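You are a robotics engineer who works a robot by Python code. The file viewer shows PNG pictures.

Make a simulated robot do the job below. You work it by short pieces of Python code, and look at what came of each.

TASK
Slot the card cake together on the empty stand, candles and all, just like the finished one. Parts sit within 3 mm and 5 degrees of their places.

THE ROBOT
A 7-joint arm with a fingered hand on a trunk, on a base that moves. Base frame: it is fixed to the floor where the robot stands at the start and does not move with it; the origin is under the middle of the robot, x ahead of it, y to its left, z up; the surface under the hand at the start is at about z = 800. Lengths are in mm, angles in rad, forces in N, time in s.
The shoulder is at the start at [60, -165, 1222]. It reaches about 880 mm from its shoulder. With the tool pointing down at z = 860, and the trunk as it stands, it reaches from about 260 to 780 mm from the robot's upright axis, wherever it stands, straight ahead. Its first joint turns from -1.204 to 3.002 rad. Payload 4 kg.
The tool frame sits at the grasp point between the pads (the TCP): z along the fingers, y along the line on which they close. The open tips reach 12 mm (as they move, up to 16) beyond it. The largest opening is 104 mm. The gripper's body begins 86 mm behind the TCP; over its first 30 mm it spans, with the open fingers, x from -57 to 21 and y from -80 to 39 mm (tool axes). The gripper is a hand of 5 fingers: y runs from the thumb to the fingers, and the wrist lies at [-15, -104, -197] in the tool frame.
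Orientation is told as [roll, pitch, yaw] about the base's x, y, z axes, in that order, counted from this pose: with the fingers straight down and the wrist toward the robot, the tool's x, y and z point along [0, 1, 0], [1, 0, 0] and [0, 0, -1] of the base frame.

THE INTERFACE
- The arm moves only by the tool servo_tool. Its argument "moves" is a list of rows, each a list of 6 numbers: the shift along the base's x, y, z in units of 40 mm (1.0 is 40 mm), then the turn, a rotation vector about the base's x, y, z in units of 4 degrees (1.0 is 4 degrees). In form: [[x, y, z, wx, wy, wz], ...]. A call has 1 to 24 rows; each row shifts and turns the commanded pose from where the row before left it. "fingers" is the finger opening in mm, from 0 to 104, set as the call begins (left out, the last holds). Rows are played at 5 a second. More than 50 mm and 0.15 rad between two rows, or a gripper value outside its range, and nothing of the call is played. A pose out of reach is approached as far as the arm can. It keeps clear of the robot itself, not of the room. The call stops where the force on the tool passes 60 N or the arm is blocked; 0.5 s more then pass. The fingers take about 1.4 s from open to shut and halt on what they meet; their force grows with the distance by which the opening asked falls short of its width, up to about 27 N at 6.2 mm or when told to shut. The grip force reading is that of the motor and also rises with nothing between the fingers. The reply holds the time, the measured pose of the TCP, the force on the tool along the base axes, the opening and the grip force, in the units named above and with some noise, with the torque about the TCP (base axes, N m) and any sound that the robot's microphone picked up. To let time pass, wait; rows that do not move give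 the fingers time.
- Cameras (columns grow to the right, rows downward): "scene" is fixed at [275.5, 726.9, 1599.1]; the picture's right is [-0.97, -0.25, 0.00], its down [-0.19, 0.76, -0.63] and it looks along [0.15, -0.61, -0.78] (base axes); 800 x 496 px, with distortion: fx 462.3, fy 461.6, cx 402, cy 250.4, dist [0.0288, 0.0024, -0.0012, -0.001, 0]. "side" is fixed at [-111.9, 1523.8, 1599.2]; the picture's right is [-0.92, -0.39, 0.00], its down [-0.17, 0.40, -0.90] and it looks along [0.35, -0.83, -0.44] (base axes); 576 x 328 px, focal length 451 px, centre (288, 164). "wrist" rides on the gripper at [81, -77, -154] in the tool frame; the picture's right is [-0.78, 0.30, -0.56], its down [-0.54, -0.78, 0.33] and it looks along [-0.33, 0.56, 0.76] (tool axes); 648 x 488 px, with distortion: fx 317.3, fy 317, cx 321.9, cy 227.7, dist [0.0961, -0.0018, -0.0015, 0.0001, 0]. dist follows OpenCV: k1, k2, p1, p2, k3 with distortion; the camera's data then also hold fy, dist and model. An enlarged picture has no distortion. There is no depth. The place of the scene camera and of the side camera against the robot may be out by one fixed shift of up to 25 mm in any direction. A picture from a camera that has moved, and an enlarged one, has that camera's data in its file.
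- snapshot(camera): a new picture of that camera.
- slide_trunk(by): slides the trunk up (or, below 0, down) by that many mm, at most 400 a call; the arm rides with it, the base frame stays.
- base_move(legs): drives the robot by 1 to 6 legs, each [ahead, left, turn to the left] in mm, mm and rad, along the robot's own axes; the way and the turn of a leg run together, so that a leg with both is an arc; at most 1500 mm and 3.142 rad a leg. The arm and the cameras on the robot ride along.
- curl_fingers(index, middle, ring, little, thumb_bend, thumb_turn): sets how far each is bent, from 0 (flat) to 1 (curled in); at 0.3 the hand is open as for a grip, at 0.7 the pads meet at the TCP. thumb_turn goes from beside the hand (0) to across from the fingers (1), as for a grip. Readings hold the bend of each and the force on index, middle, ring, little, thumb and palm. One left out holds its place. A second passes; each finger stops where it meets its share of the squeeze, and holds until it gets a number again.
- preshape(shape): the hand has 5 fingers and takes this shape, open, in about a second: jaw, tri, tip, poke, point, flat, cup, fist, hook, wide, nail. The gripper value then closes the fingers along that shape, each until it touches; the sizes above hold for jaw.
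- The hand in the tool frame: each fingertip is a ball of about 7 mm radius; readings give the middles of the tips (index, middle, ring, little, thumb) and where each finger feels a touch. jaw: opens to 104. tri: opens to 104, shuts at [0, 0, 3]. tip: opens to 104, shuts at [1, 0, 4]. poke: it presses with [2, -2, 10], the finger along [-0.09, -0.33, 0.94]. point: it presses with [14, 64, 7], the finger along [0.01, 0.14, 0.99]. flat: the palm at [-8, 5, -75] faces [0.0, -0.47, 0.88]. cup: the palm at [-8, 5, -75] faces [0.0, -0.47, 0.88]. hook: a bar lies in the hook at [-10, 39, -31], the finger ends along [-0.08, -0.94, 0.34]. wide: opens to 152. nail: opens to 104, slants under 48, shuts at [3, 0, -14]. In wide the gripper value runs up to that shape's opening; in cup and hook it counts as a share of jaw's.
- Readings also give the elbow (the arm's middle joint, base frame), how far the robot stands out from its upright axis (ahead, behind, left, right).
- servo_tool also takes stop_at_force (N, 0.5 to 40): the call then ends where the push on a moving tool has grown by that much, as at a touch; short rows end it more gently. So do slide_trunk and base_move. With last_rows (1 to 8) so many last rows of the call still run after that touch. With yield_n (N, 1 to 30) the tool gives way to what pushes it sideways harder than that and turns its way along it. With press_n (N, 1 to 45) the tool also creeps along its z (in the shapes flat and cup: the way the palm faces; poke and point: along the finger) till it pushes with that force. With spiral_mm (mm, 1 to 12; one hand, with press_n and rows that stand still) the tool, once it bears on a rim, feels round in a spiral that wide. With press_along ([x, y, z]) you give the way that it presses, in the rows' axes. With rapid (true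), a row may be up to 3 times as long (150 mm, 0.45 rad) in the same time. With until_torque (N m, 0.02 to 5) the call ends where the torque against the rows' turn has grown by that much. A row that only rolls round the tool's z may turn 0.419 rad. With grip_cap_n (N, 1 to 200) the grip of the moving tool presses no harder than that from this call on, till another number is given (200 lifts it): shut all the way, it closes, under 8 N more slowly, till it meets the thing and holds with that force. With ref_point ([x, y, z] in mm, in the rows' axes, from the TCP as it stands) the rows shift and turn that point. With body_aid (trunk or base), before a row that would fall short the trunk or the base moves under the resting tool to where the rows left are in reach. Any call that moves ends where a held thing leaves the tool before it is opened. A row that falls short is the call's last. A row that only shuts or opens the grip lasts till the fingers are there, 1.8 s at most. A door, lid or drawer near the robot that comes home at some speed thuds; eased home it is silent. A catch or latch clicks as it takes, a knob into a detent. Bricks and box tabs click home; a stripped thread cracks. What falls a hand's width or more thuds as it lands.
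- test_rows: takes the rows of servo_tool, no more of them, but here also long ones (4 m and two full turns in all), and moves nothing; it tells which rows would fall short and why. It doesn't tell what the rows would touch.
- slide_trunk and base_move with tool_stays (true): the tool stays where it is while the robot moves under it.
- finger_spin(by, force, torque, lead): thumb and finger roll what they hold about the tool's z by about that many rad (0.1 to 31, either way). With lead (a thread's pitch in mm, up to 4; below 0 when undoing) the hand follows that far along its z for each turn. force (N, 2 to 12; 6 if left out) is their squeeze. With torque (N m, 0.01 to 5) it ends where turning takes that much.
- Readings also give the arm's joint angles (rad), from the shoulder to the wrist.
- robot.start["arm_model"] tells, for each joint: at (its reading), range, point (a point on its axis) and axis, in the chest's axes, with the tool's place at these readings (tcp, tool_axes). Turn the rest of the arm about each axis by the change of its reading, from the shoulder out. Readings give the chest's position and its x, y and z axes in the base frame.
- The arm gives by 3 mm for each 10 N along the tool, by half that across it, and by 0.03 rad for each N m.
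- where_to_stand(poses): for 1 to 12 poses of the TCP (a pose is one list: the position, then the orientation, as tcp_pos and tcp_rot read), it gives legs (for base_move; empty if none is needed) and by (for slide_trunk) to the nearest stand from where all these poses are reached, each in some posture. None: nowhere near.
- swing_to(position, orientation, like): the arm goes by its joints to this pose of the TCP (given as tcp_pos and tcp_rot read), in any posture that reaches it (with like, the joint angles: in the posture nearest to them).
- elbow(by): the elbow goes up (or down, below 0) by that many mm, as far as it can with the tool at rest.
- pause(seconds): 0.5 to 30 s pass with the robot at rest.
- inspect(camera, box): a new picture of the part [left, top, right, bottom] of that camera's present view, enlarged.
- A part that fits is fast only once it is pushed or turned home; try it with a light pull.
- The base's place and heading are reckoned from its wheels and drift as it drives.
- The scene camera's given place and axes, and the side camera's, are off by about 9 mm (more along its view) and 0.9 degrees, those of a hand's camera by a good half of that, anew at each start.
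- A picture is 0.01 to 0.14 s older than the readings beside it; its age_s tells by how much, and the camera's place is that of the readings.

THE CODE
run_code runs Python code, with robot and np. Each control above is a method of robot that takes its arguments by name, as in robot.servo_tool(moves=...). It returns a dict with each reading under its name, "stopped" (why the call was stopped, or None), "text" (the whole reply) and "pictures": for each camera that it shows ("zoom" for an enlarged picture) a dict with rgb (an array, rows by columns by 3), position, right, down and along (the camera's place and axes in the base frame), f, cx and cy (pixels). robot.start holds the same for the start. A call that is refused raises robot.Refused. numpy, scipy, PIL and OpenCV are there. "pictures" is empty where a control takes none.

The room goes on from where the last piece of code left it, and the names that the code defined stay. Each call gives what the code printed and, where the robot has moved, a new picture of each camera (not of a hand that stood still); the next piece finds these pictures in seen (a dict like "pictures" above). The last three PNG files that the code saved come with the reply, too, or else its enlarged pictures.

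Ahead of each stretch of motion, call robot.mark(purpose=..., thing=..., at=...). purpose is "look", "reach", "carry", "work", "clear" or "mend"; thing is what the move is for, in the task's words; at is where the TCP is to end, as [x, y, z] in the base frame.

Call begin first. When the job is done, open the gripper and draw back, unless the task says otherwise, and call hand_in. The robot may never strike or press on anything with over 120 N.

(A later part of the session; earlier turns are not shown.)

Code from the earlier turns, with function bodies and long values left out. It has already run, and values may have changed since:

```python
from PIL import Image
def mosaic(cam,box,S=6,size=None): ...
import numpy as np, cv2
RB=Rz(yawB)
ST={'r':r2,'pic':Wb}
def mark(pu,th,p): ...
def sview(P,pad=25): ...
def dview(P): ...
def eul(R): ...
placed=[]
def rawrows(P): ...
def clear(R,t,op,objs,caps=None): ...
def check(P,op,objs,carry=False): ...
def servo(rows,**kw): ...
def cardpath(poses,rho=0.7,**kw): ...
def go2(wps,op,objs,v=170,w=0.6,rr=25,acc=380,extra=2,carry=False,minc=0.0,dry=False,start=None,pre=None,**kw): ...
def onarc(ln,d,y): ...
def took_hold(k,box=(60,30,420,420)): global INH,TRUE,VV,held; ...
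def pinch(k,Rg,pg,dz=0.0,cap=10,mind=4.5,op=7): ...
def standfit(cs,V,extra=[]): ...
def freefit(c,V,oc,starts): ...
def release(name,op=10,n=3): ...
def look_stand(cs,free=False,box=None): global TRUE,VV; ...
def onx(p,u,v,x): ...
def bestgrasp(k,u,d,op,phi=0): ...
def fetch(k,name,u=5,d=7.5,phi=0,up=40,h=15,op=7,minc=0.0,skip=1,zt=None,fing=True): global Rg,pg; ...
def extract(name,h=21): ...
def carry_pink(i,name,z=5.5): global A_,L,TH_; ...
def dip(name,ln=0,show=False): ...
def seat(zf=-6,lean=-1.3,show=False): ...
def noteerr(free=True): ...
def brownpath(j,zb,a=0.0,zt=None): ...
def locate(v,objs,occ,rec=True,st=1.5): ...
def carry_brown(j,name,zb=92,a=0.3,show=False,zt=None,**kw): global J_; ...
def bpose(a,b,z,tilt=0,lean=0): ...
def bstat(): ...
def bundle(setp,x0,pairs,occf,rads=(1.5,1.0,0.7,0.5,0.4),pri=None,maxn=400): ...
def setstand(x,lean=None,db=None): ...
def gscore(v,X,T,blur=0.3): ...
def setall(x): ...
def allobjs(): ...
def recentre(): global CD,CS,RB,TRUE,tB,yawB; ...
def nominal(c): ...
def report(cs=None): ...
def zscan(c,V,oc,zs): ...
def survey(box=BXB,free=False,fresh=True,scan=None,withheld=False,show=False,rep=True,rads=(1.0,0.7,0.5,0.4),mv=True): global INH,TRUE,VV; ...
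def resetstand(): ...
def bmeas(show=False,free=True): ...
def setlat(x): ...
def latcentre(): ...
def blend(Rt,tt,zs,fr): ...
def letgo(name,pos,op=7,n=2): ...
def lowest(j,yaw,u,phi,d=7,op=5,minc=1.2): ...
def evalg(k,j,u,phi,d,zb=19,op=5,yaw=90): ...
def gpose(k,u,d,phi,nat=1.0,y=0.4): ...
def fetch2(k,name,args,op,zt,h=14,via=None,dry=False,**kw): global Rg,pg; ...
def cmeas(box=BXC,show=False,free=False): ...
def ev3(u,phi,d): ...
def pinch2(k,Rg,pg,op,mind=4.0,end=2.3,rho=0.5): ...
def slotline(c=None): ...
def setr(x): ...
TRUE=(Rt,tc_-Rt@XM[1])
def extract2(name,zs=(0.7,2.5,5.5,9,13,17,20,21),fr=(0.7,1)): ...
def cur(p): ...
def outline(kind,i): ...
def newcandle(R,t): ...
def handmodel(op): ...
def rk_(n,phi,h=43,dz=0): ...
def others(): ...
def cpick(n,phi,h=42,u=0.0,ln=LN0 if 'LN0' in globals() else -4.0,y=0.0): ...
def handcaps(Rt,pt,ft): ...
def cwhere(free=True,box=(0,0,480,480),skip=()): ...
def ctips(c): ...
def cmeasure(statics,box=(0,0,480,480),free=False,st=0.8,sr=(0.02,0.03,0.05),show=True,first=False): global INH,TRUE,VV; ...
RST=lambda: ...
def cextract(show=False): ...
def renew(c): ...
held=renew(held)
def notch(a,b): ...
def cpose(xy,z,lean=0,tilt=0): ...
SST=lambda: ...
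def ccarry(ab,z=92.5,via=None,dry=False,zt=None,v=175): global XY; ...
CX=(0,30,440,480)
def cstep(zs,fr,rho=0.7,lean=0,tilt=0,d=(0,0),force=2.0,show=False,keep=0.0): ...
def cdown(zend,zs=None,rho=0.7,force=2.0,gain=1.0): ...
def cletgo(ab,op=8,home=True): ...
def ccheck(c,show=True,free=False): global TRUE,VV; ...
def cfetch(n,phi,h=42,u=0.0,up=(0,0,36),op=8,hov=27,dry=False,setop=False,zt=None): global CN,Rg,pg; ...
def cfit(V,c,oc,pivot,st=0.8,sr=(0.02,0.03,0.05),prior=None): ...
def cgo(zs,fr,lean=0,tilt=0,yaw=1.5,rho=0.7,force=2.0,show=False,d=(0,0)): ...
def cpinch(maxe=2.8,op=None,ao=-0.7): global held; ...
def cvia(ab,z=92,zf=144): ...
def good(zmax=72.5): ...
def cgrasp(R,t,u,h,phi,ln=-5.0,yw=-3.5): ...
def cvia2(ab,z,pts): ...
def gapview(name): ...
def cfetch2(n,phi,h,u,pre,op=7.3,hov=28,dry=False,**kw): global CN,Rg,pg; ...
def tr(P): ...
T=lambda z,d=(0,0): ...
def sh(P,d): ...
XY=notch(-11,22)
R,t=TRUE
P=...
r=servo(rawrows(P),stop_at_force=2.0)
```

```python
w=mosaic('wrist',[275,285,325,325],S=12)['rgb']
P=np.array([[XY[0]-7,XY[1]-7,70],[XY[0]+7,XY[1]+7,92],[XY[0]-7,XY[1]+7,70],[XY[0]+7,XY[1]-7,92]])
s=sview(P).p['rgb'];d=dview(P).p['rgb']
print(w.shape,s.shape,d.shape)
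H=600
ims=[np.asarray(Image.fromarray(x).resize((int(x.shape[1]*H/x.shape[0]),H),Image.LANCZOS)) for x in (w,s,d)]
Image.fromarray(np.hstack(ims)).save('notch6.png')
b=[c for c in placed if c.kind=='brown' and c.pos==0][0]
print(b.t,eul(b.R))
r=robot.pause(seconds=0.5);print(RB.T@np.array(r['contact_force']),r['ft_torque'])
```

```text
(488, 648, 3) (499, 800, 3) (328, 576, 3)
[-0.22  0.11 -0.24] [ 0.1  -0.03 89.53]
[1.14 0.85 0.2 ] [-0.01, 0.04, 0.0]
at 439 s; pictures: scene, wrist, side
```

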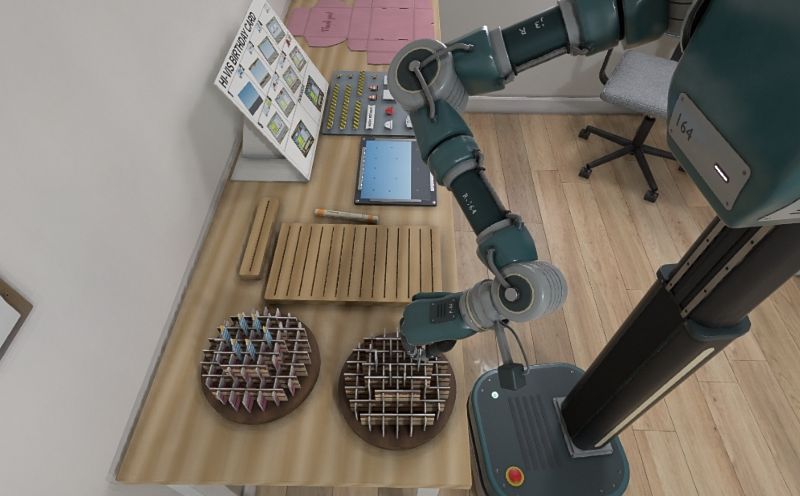

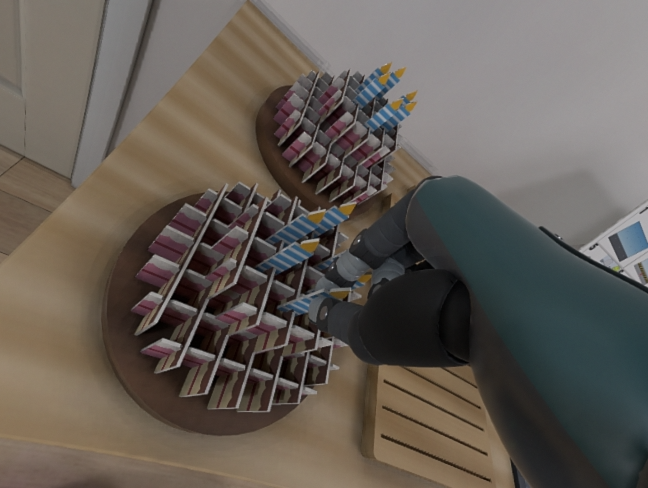

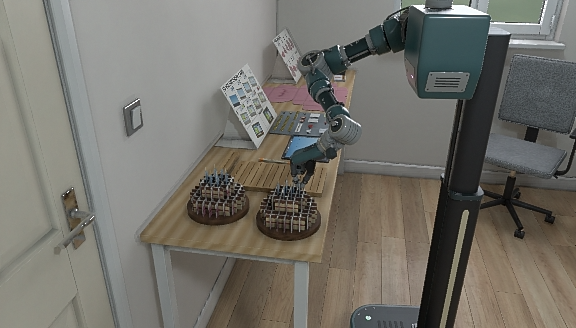

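View /workdir/runs/start0/notch6.png

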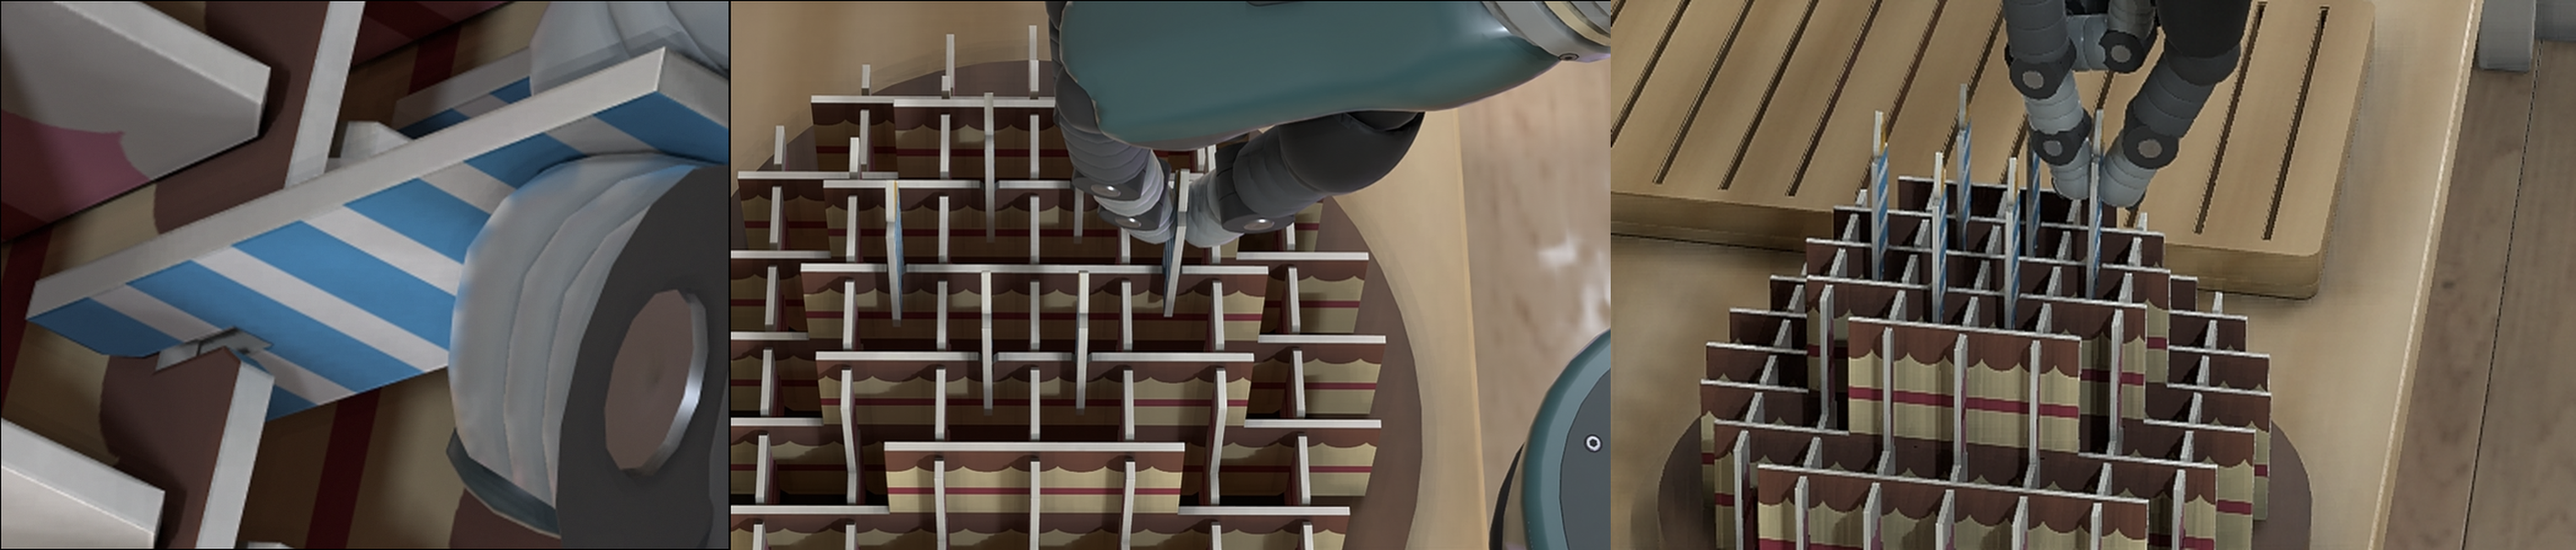

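```python
R,t=TRUE
mark('carry','candle',t+[-0.45,-0.1,-6.3])
P=[TRUE]+[(R,t+np.array(d)) for d in [(-0.4,-0.05,0.0),(-0.45,-0.1,-0.6),(-0.45,-0.1,-1.8),(-0.35,-0.1,-3.6),(-0.2,-0.1,-5.8)]]
r=servo(rawrows(P),stop_at_force=3.0);print(r['finger forces'])
f=cmeasure(SST(),box=CX,show=True);print('off foot',(held.R@[0,0,-1]+held.t)[:2]-XY,'slot',(held.R@[0,0,8]+held.t)[:2]-XY,good())
```

```text
tcpW [-34.31  -1.29 113.3 ] rot [-3.58 -5.77 -5.11] F [-0.41 -0.41 -0.2 ] T [ 0.01  0.04 -0.02] w 0.0 gf 5.4 stop None t 440.6
[5.2, 0.0, 0.0, 0.0, 5.3, 0.0]
cam shift [ 0.68  0.44 -0.74] [-0.03  0.02 -0.1 ] inl 0.8 5385 sig [0.03 0.06 0.07]
n [ 0.07 -0.71 -0.19 -0.   -0.01 -0.01] 0.0
fit 0.9 [(161, 172, 0.024), (129, 134, 0.042), (111, 138, 0.122)] sig [0.07 0.11 0.14] [0.18 0.09 0.36]
candle [-32.46  -0.24  69.73] [ 0.1  -1.61 -0.2 ] slot top [-32.69  -0.25  77.93] in hand [ 4.14  3.78 -4.95] tips [ 5.87 -0.77 38.48 -6.33 -0.77 38.84 -0.32 -0.56 39.44] true [-33.87  -1.07 112.59]
off foot [ 0.72 -0.5 ] slot [ 0.47 -0.52] True
at 441 s; pictures: scene, wrist, side, cm172.png
```

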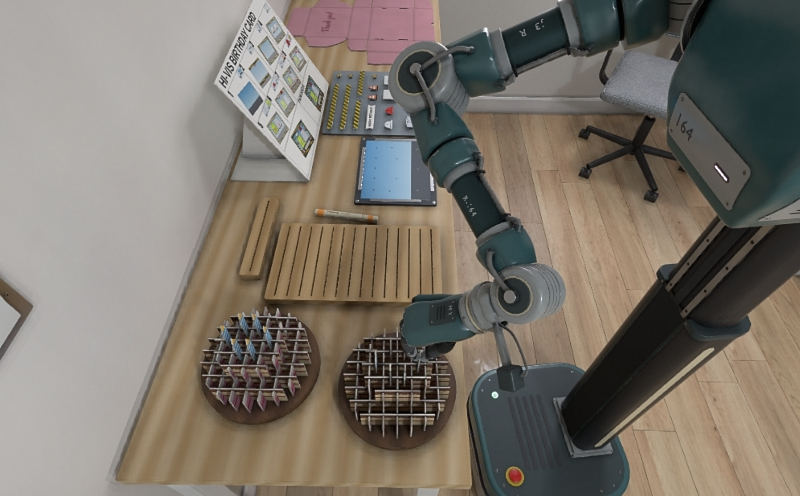

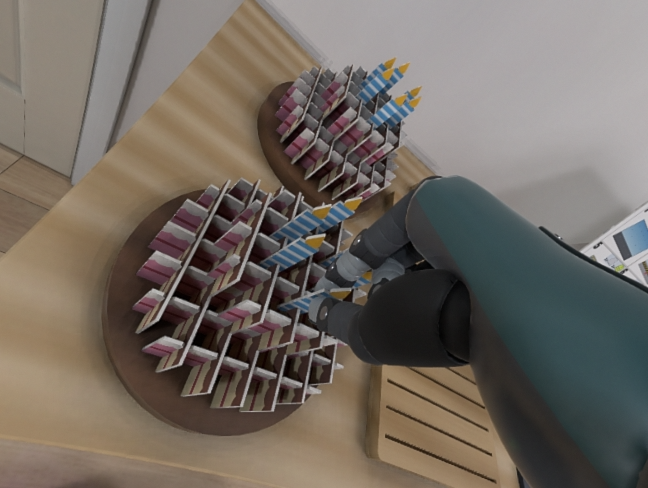

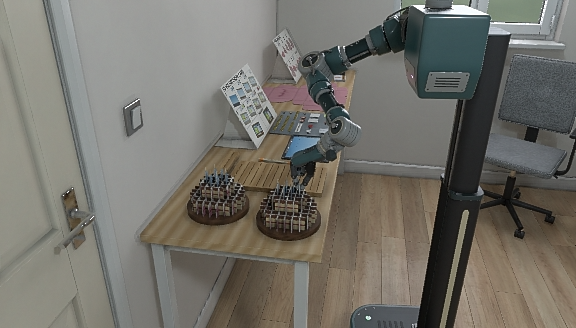

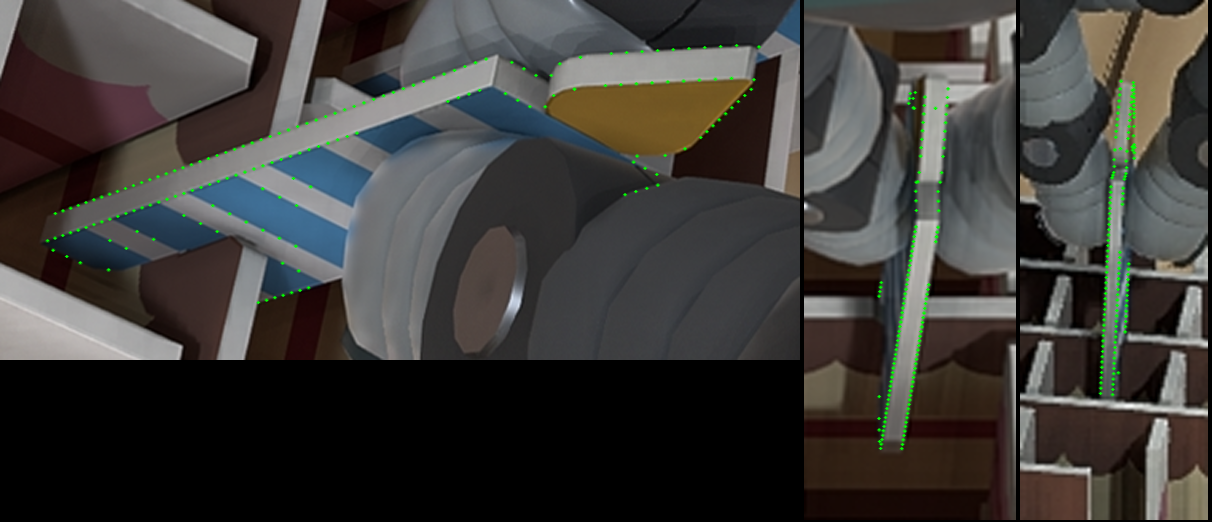

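```python
cletgo((-33,0),op=8,home=False)
ccheck(held)
report([c for c in placed if c.kind=='candle'])
```

```text
tcpW [-33.81  -1.1  113.53] rot [-3.52 -5.8  -5.22] F [ 0.41 -0.    0.8 ] T [ 0.02 -0.03  0.  ] w 10.6 gf 0.1 stop None t 442.6
[  0.9  11.1   3.9  -9.2  -3.2 -48.7  -0.8 -12.3   2.9] [0.0, 0.0, 0.0, 0.0, 0.0, 0.0] []
cam shift [-0.83  0.47 -1.16] [-0.08  0.06  0.02] inl 0.8 5384 sig [0.03 0.06 0.07]
true [-34.73  -0.8  112.44] [-3.6  -5.75 -5.19]
n [-0.79 -0.43 -0.34  0.02 -0.03  0.01] 0.0
fit 0.91
candle (-33, 0) d [0.5 0.  0.1] rot [-0.   0.  -1.7]
tips [  9.3   -0.89  40.67 -14.14  -1.15  39.35  -2.2   -0.68  40.01]
candle (33, 0) d [-0.1 -0.4 -0.1] rot [-0.1 -0.  -2.9]
candle (11, -22) d [ 0.5 -0.1 -0.2] rot [-0.1 -0.   1.7]
candle (11, 22) d [-0.   0.1  0. ] rot [-0.1 -0.   0.6]
candle (-11, -22) d [-0.1  0.1 -0.1] rot [ 0.3  0.2 -0.5]
candle (-11, 22) d [-0.2  0.2  0.1] rot [-0.2 -0.1 -0.3]
candle (-33, 0) d [0.5 0.  0.1] rot [-0.   0.  -1.7]
at 443 s; pictures: scene, wrist, side, t1.png, cc173.png
```

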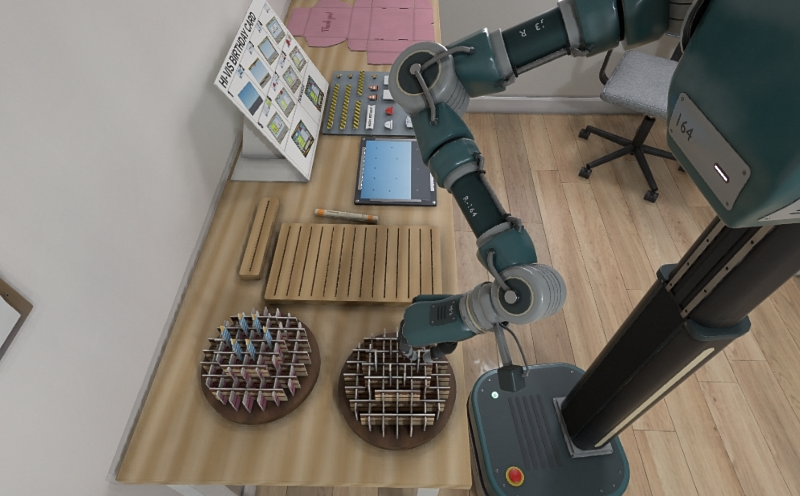

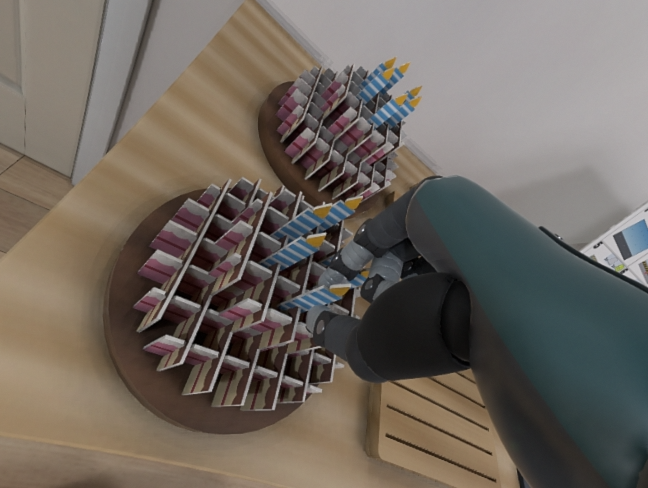

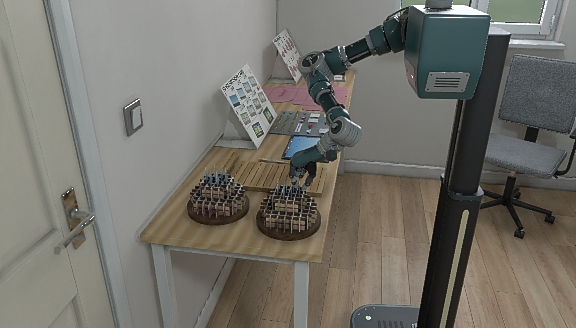

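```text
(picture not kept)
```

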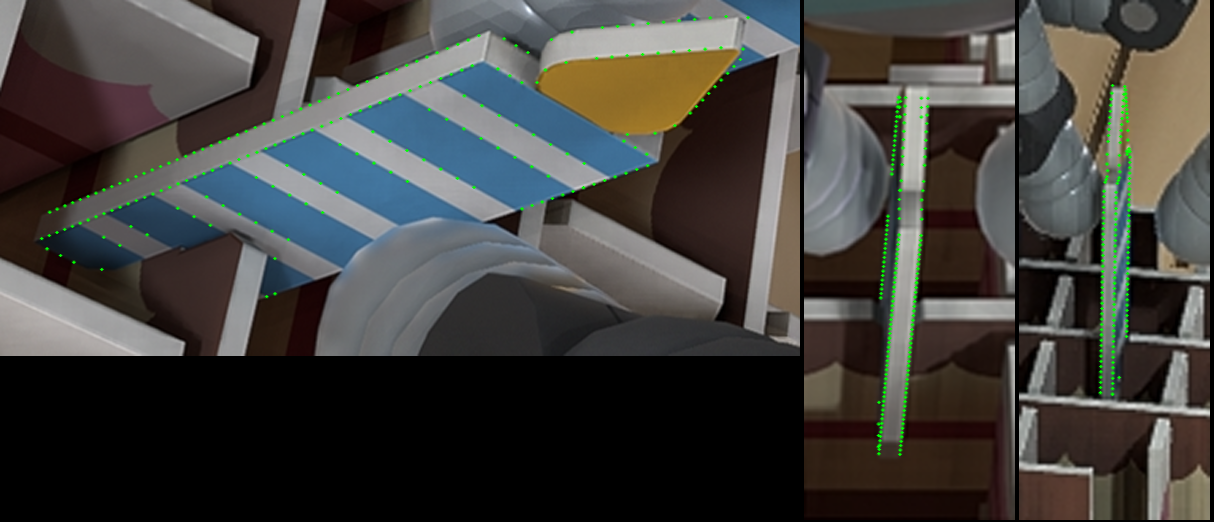

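```python
R,t=TRUE
UP=[TRUE]+[(R,t+np.array(d,float)) for d in [(1.6,0.3,2.5),(2.2,0.5,8),(2.2,0.5,17),(2.2,0.5,29),(2,0,42),(1,-2,55)]]
for i in range(len(UP)-1): print(UP[i+1][1].round(0),check(UP[i:i+2],9,placed))
END=(R,np.array([-25,-95,250.]))
print(tr(UP[1:]+[END]))
print([clear(*UP[-1],op,placed) for op in (8,14,30)])
```

```text
[-33.  -0. 115.] (2.8, 'idx3', ('candle', 0, [-33.0, 0.0]), [-33.0, -0.0, 115.0])
[-33.  -0. 120.] (2.5, 'th3', ('candle', 0, [-33.0, 0.0]), [-33.0, -0.0, 120.0])
[-33.  -0. 129.] (2.5, 'th3', ('candle', 0, [-33.0, 0.0]), [-33.0, -0.0, 129.0])
[-33.  -0. 141.] (2.5, 'th3', ('candle', 0, [-33.0, 0.0]), [-33.0, -0.0, 135.0])
[-33.  -1. 154.] (8.1, 'th3', ('candle', 0, [-33.0, 0.0]), [-33.0, -1.0, 148.0])
[-34.  -3. 167.] (19.5, 'th3', ('candle', 0, [-33.0, 0.0]), [-33.0, -2.0, 161.0])
every row is in reach
[(25.7, 'th3', ('candle', 0, [-33.0, 0.0])), (26.4, 'th3', ('candle', 0, [-33.0, 0.0])), (29.8, 'th3', ('candle', 0, [-33.0, 0.0]))]
at 443 s; pictures: scene, wrist, side
```

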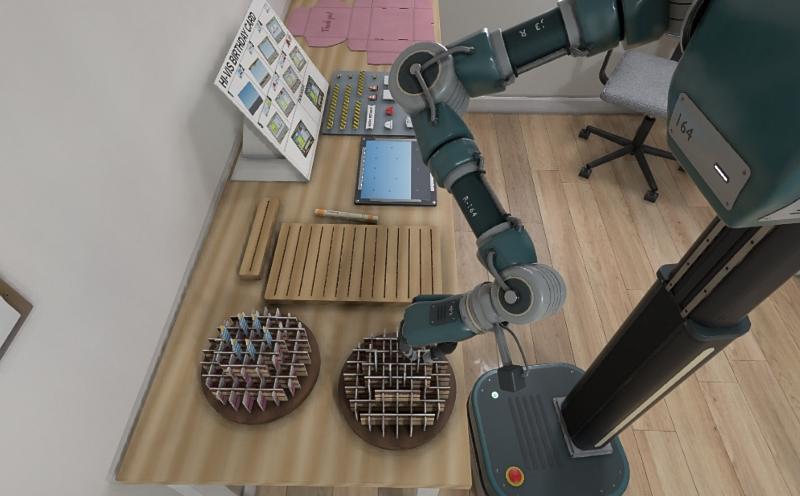

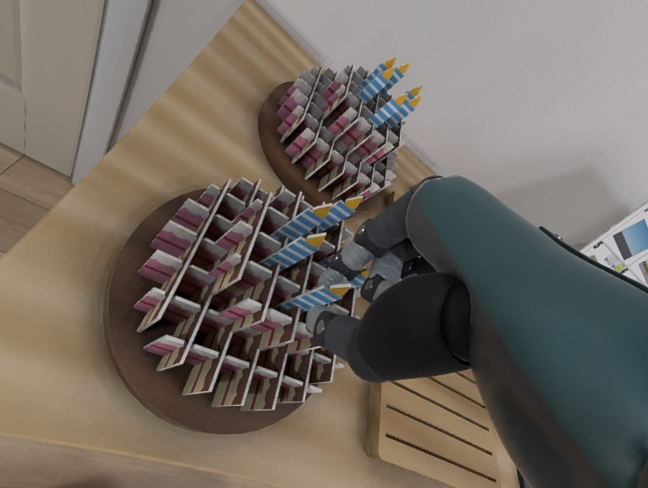

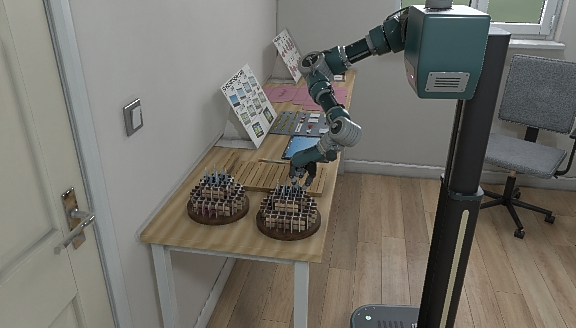

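```python
R,t=TRUE
UP=[TRUE]+[(R,t+np.array(d,float)) for d in [(0.9,0.2,2.5),(1.2,0.3,8),(1.2,0.3,17),(1.2,0.3,29),(1.2,-1,42),(1.2,-6,55)]]
mark('clear','candle',UP[-1][1])
r=servo(rawrows(UP));print(r['finger forces'])
survey(box=(0,30,440,480),free=True,show=True)
```

```text
tcpW [-30.63  -7.25 167.87] rot [-3.65 -5.87 -5.19] F [-0.7  0.9 -0.5] T [-0.01  0.    0.01] w 10.7 gf 0.2 stop None t 444.4
[0.0, 0.1, 0.0, 0.0, 0.1, 0.0]
cam shift [-0.73  0.18 -0.03] [ 0.08  0.12 -0.01] inl 0.8 5843 sig [0.04 0.08 0.07]
survey 0.87 stand [ 0.41  0.1  -0.  ] [-0.    0.    0.21]
n [ 0.96 -0.69 -0.41  0.1  -0.01 -0.01] 0.5
true [-31.72  -6.92 167.49] [-3.56 -5.76 -5.18]
pink -3 d [-0.3  0.5  0.5] rot [ 0.   0.  -0.2]
pink 3 d [-0.5 -0.4  0.1] rot [ 0.2  0.  -0.1]
pink 2 d [-0.5  0.   0.1] rot [ 0.3  0.1 -0. ]
pink 1 d [-0.5 -0.   0.2] rot [ 0.2  0.  -0.2]
pink 0 d [-0.5  0.1  0.2] rot [ 0.1  0.  -0.2]
pink -1 d [-0.4  0.3  0.2] rot [ 0.1 -0.  -0.2]
pink -2 d [-0.4  0.5  0.3] rot [ 0.1  0.  -0.2]
brown 0 d [-0.2 -0.1  0.2] rot [ 0.1  0.1 -0.5]
brown -1 d [-0.8 -0.   0.2] rot [ 0.1  0.1 -0.5]
brown 1 d [-0.7 -0.   0.3] rot [ 0.   0.1 -0.6]
brown -3 d [-0.6  0.4  0.1] rot [ 0.2  0.1 -0.6]
brown 3 d [-0.5 -0.1  0.4] rot [ 0.1  0.1 -0.6]
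brown 2 d [-0.5 -0.2  0.3] rot [ 0.1  0.  -0.5]
brown -2 d [-0.6  0.1  0.2] rot [ 0.   0.1 -0.6]
candle (33, 0) d [-0.  -0.7 -0.1] rot [-0.2  0.  -1.9]
candle (11, -22) d [-1.  -0.2 -0. ] rot [0.2 0.  0.3]
candle (11, 22) d [-0.5  0.  -0. ] rot [0.1 0.  0.4]
candle (-11, -22) d [-0.7  0.2  0. ] rot [ 0.1  0.1 -1.4]
candle (-11, 22) d [-0.6  0.   0.2] rot [ 0.   0.1 -1.5]
candle (-33, 0) d [ 0.  -0.1  0.1] rot [-0.1 -0.  -2.2]
at 444 s; pictures: scene, wrist, side, sv174.png
```

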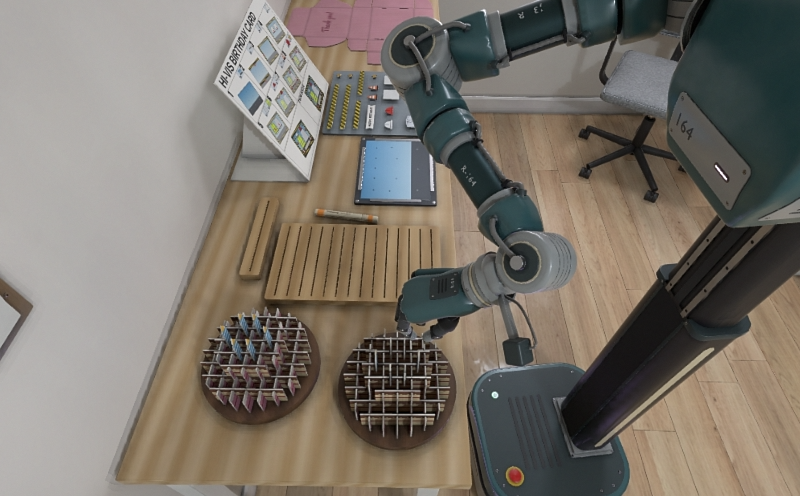

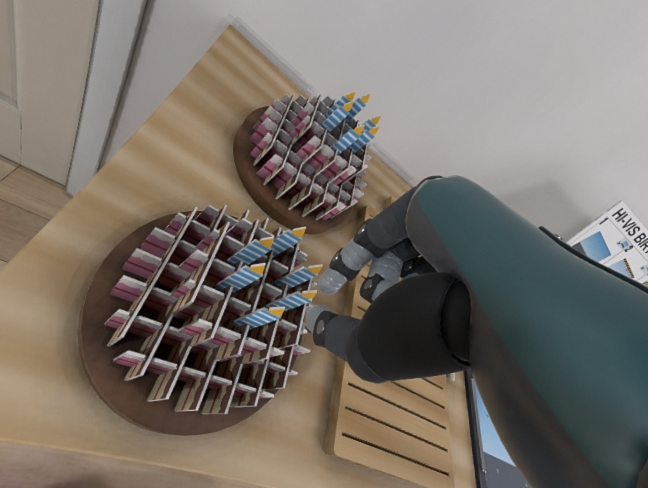

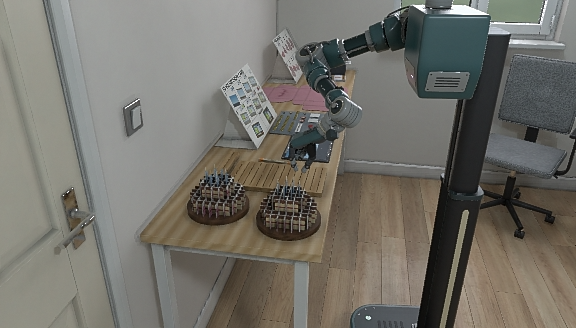

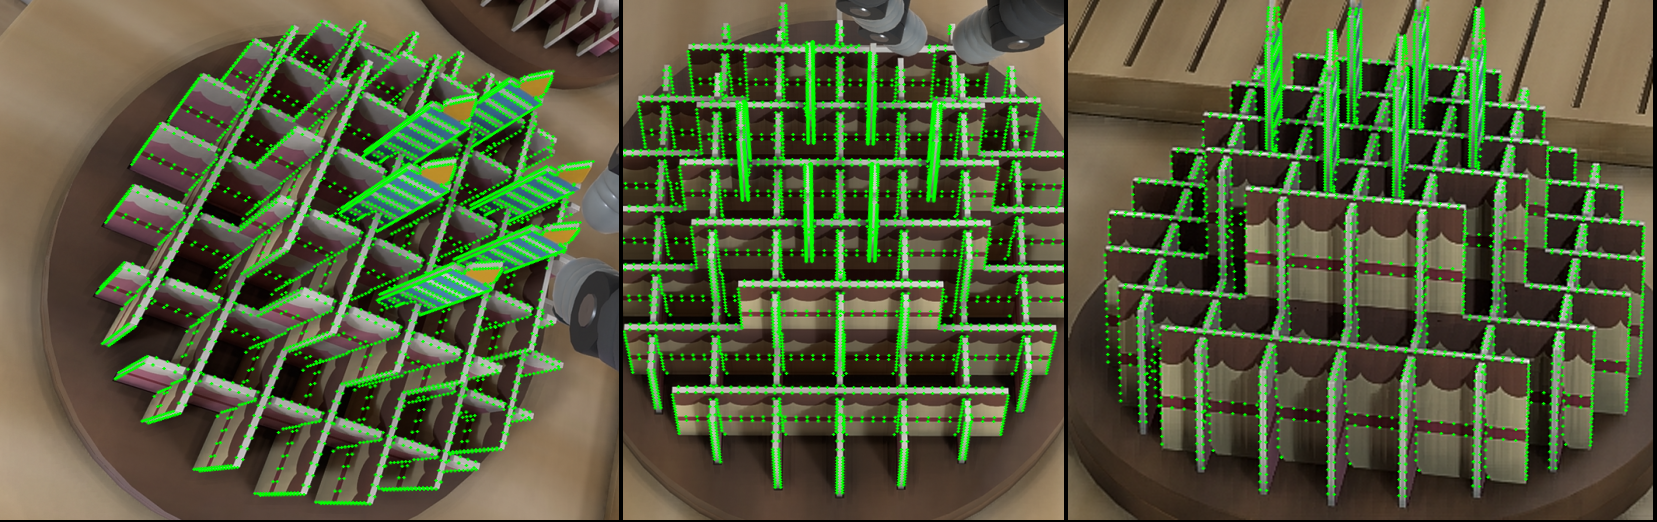

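```python
Image.fromarray(mosaic('wrist',[70,70,400,450],S=3)['rgb']).save('final_wrist.png')
R,t=TRUE
END=(R,np.array([-25,-110,255.]))
wps=[(R,t+[1,-10,35]),END]
P=go2(wps,14,others(),v=150,dry=True);print(robot.test_rows(moves=rawrows(P))['text'].split('\nfingertips')[0])
mark('clear','card cake',END[1])
r=go2(wps,14,others(),v=150,minc=10,extra=1,fingers=90)
a=robot.inspect(camera='scene',box=[190,290,470,460])['pictures']['zoom']['rgb']
Image.fromarray(a).resize((1400,int(1400*a.shape[0]/a.shape[1])),Image.LANCZOS).save('final_scene.png')
a=robot.inspect(camera='side',box=[180,155,330,245])['pictures']['zoom']['rgb']
Image.fromarray(a).resize((1152,int(1152*a.shape[0]/a.shape[1])),Image.LANCZOS).save('final_side.png')
```

```text
rows 8 clear (32.5, 'th3', ('candle', 0, [-33.0, -0.0]), [-32.0, -9.0, 174.0]) aim [ -25. -110.  255.] [-3.56 -5.76 -5.18]
every row is in reach
rows 8 clear (32.5, 'th3', ('candle', 0, [-33.0, -0.0]), [-32.0, -9.0, 174.0]) aim [ -25. -110.  255.] [-3.56 -5.76 -5.18]
tcpW [ -24.07 -110.12  255.95] rot [-3.59 -5.8  -5.2 ] F [ 0.   0.  -0.8] T [-0.04  0.02  0.04] w 89.1 gf 0.2 stop None t 446.5
at 447 s; pictures: scene, wrist, side, final_wrist.png, final_scene.png, final_side.png
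```

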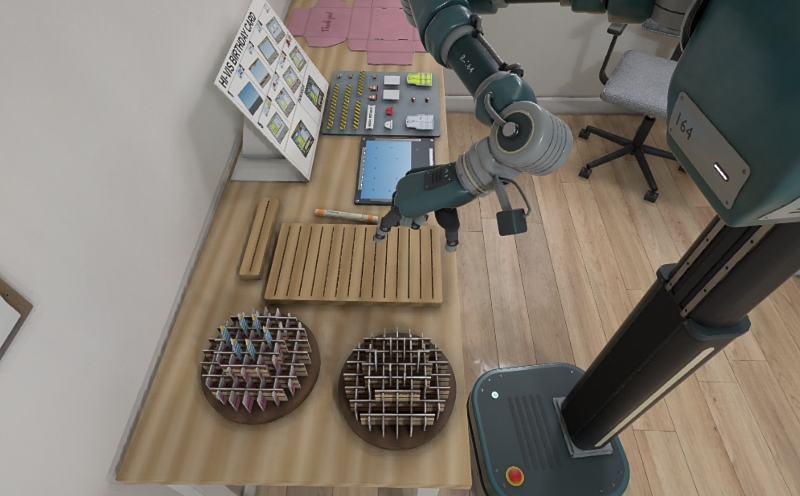

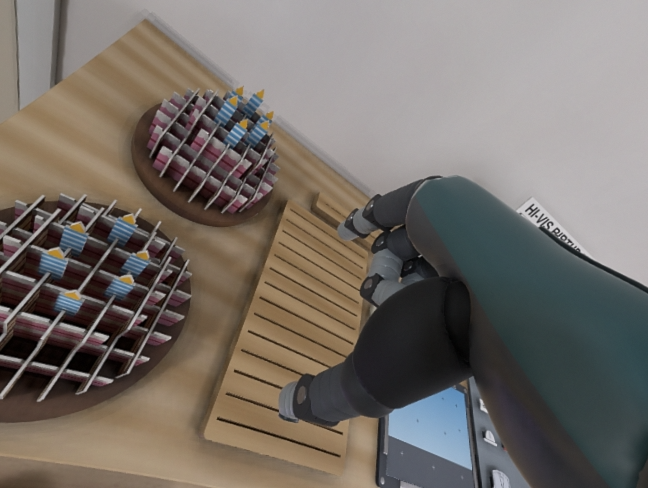

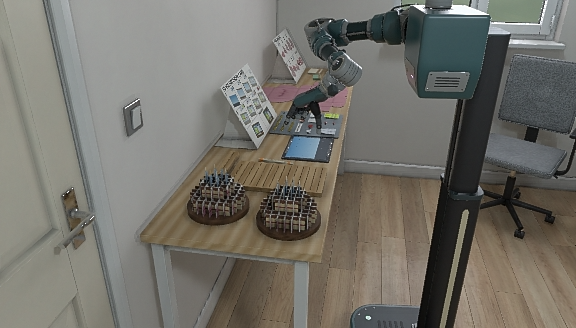

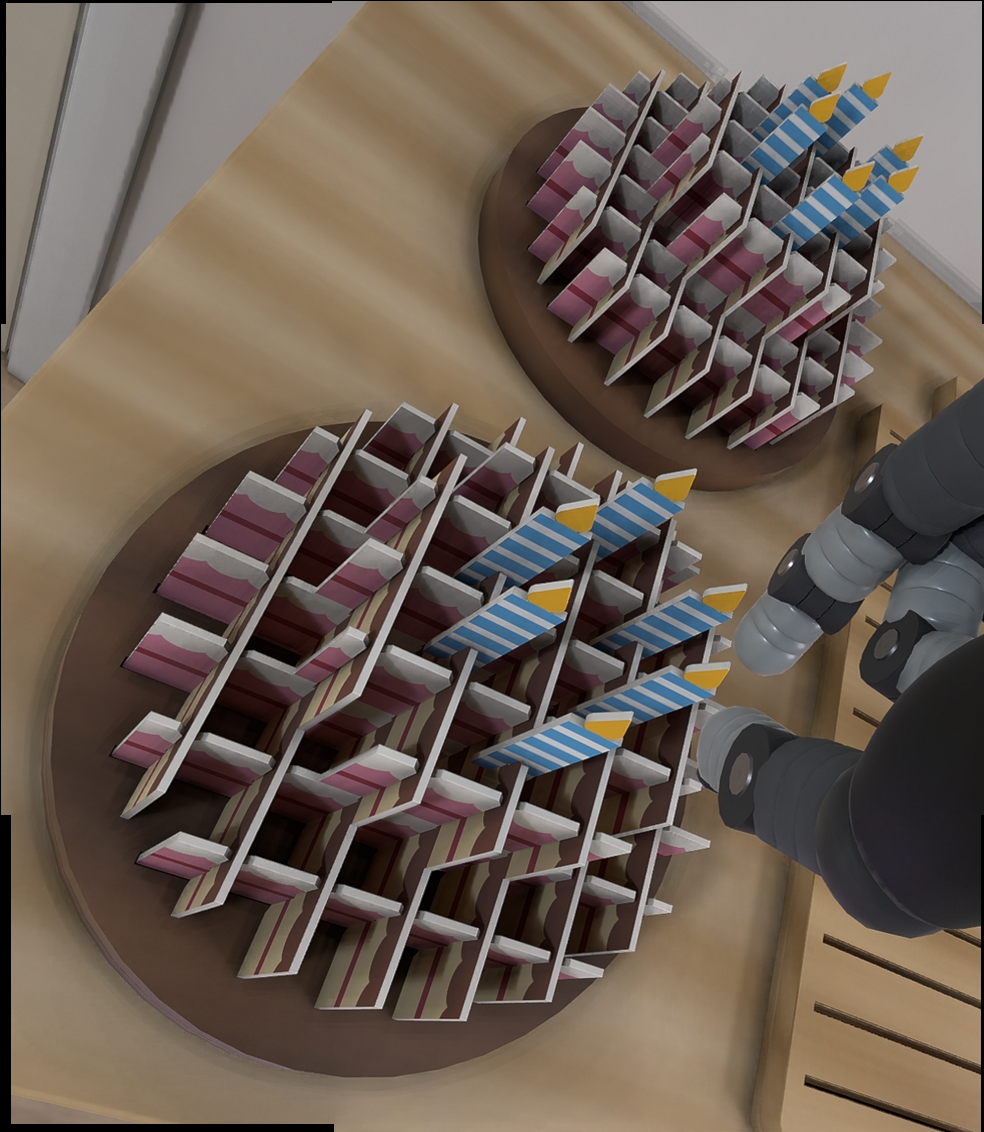

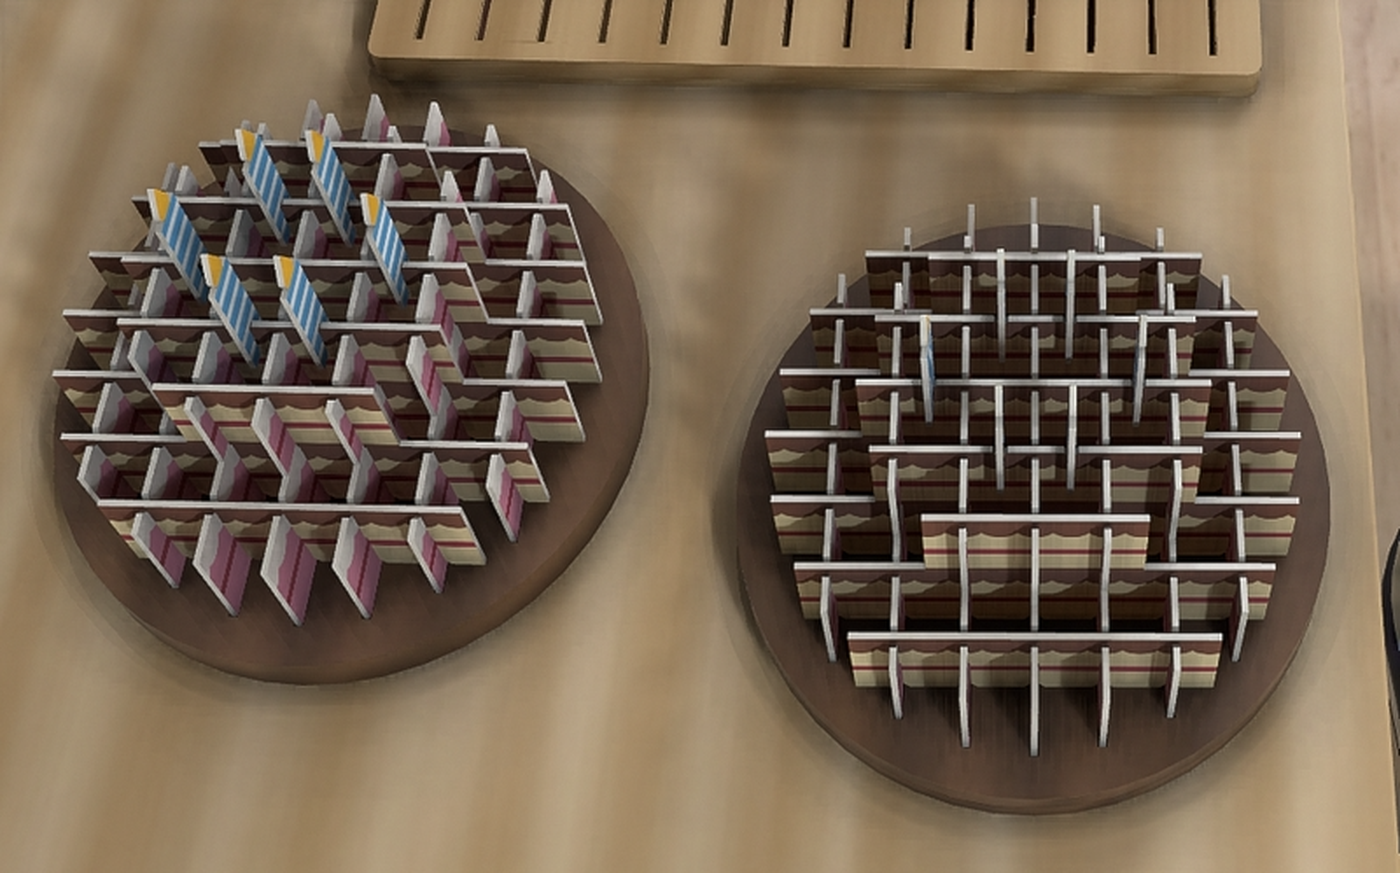

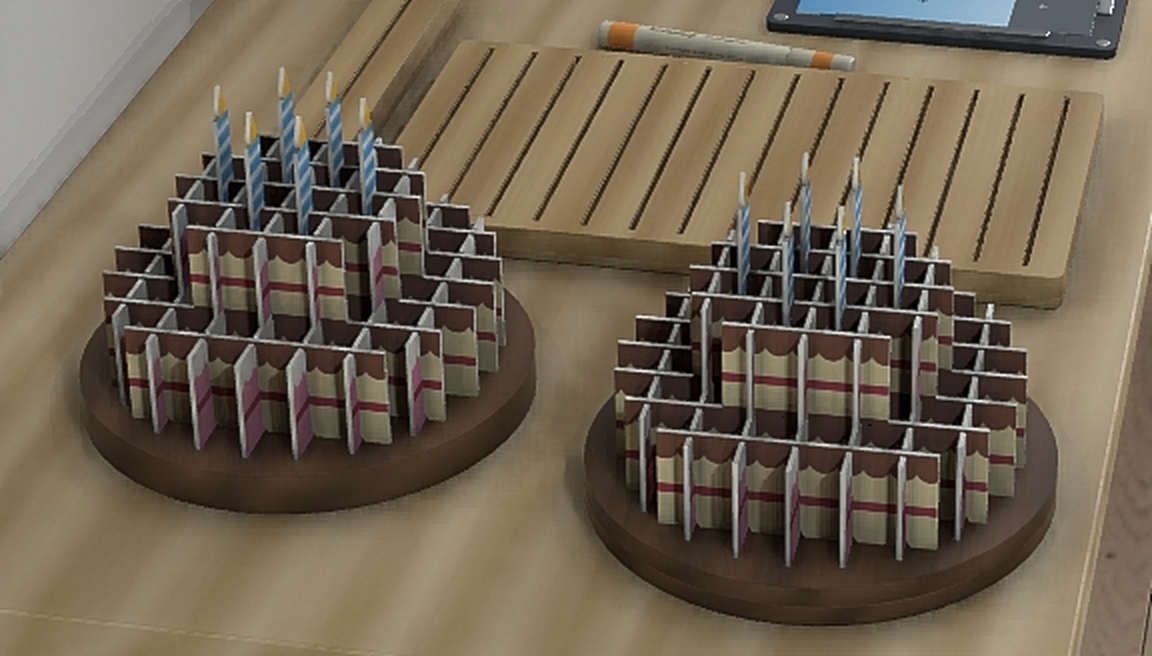

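```python
survey(box=(0,60,330,450),free=True,show=False,mv=False)
s0=robot.start['pictures']['scene']['rgb'];s1=robot.snapshot(camera='scene')['pictures']['scene']['rgb']
c=lambda a:np.asarray(Image.fromarray(a[:, 100:500]).resize((800,992),Image.LANCZOS))
Image.fromarray(np.hstack([c(s0),c(s1)])).save('start_vs_end.png')
```

```text
cam shift [ 0.44 -0.31  0.43] [0.04 0.04 0.02] inl 0.86 6158 sig [0.06 0.09 0.07]
survey 0.85 stand [ 0.41  0.1  -0.  ] [-0.    0.    0.21]
n [ 1.45 -0.42  1.38  0.02  0.04  0.02] 0.33
true [ -23.55 -110.41  256.37] [-3.54 -5.72 -5.16]
pink -3 d [-0.4  0.5  0.6] rot [ 0.1  0.  -0.2]
pink 3 d [-0.5 -0.6  0.3] rot [ 0.1  0.  -0.1]
pink 2 d [-0.5 -0.3  0.2] rot [ 0.1  0.1 -0.1]
pink 1 d [-0.5 -0.2  0.4] rot [ 0.1  0.  -0.2]
pink 0 d [-0.5  0.   0.4] rot [ 0.1  0.  -0.2]
pink -1 d [-0.4  0.3  0.4] rot [ 0.1  0.  -0.2]
pink -2 d [-0.4  0.4  0.3] rot [ 0.   0.  -0.2]
brown 0 d [-0.2 -0.1  0.3] rot [ 0.1  0.1 -0.5]
brown -1 d [-0.8 -0.1  0.1] rot [ 0.   0.1 -0.5]
brown 1 d [-0.7 -0.   0.2] rot [ 0.1  0.1 -0.6]
brown -3 d [-0.6  0.2 -0. ] rot [ 0.   0.1 -0.6]
brown 3 d [-0.5 -0.1  0.4] rot [ 0.1  0.1 -0.6]
brown 2 d [-0.5 -0.2  0.3] rot [ 0.1  0.  -0.5]
brown -2 d [-0.6 -0.   0.1] rot [ 0.   0.1 -0.6]
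candle (33, 0) d [-0.  -0.8  0.1] rot [-0.1  0.  -1.8]
candle (11, -22) d [-0.9 -0.3  0.2] rot [ 0.1 -0.   0.4]
candle (11, 22) d [-0.5 -0.1  0.2] rot [0.  0.  0.5]
candle (-11, -22) d [-0.7  0.3  0.4] rot [ 0.2  0.1 -1.3]
candle (-11, 22) d [-0.6 -0.1  0.5] rot [-0.   0.1 -1.4]
candle (-33, 0) d [ 0.  -0.2  0.3] rot [-0.1 -0.  -2. ]
at 447 s; pictures: t1.png, start_vs_end.png
```

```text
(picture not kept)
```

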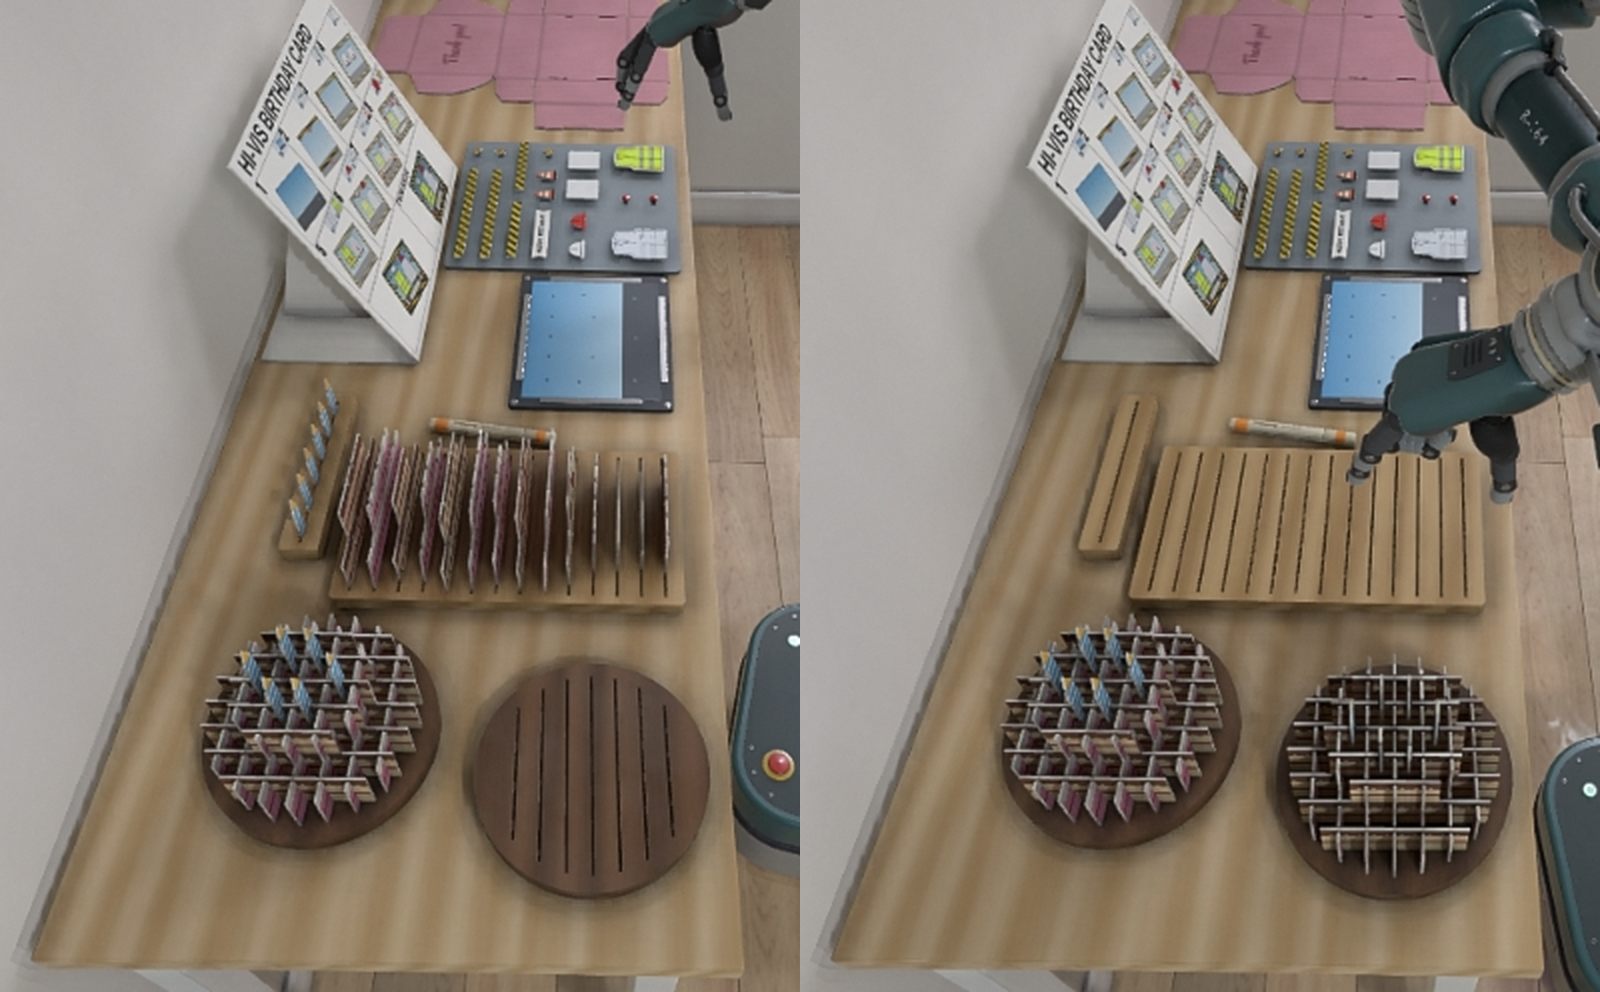

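Request:
hand_in()

```text
Handed in.
```

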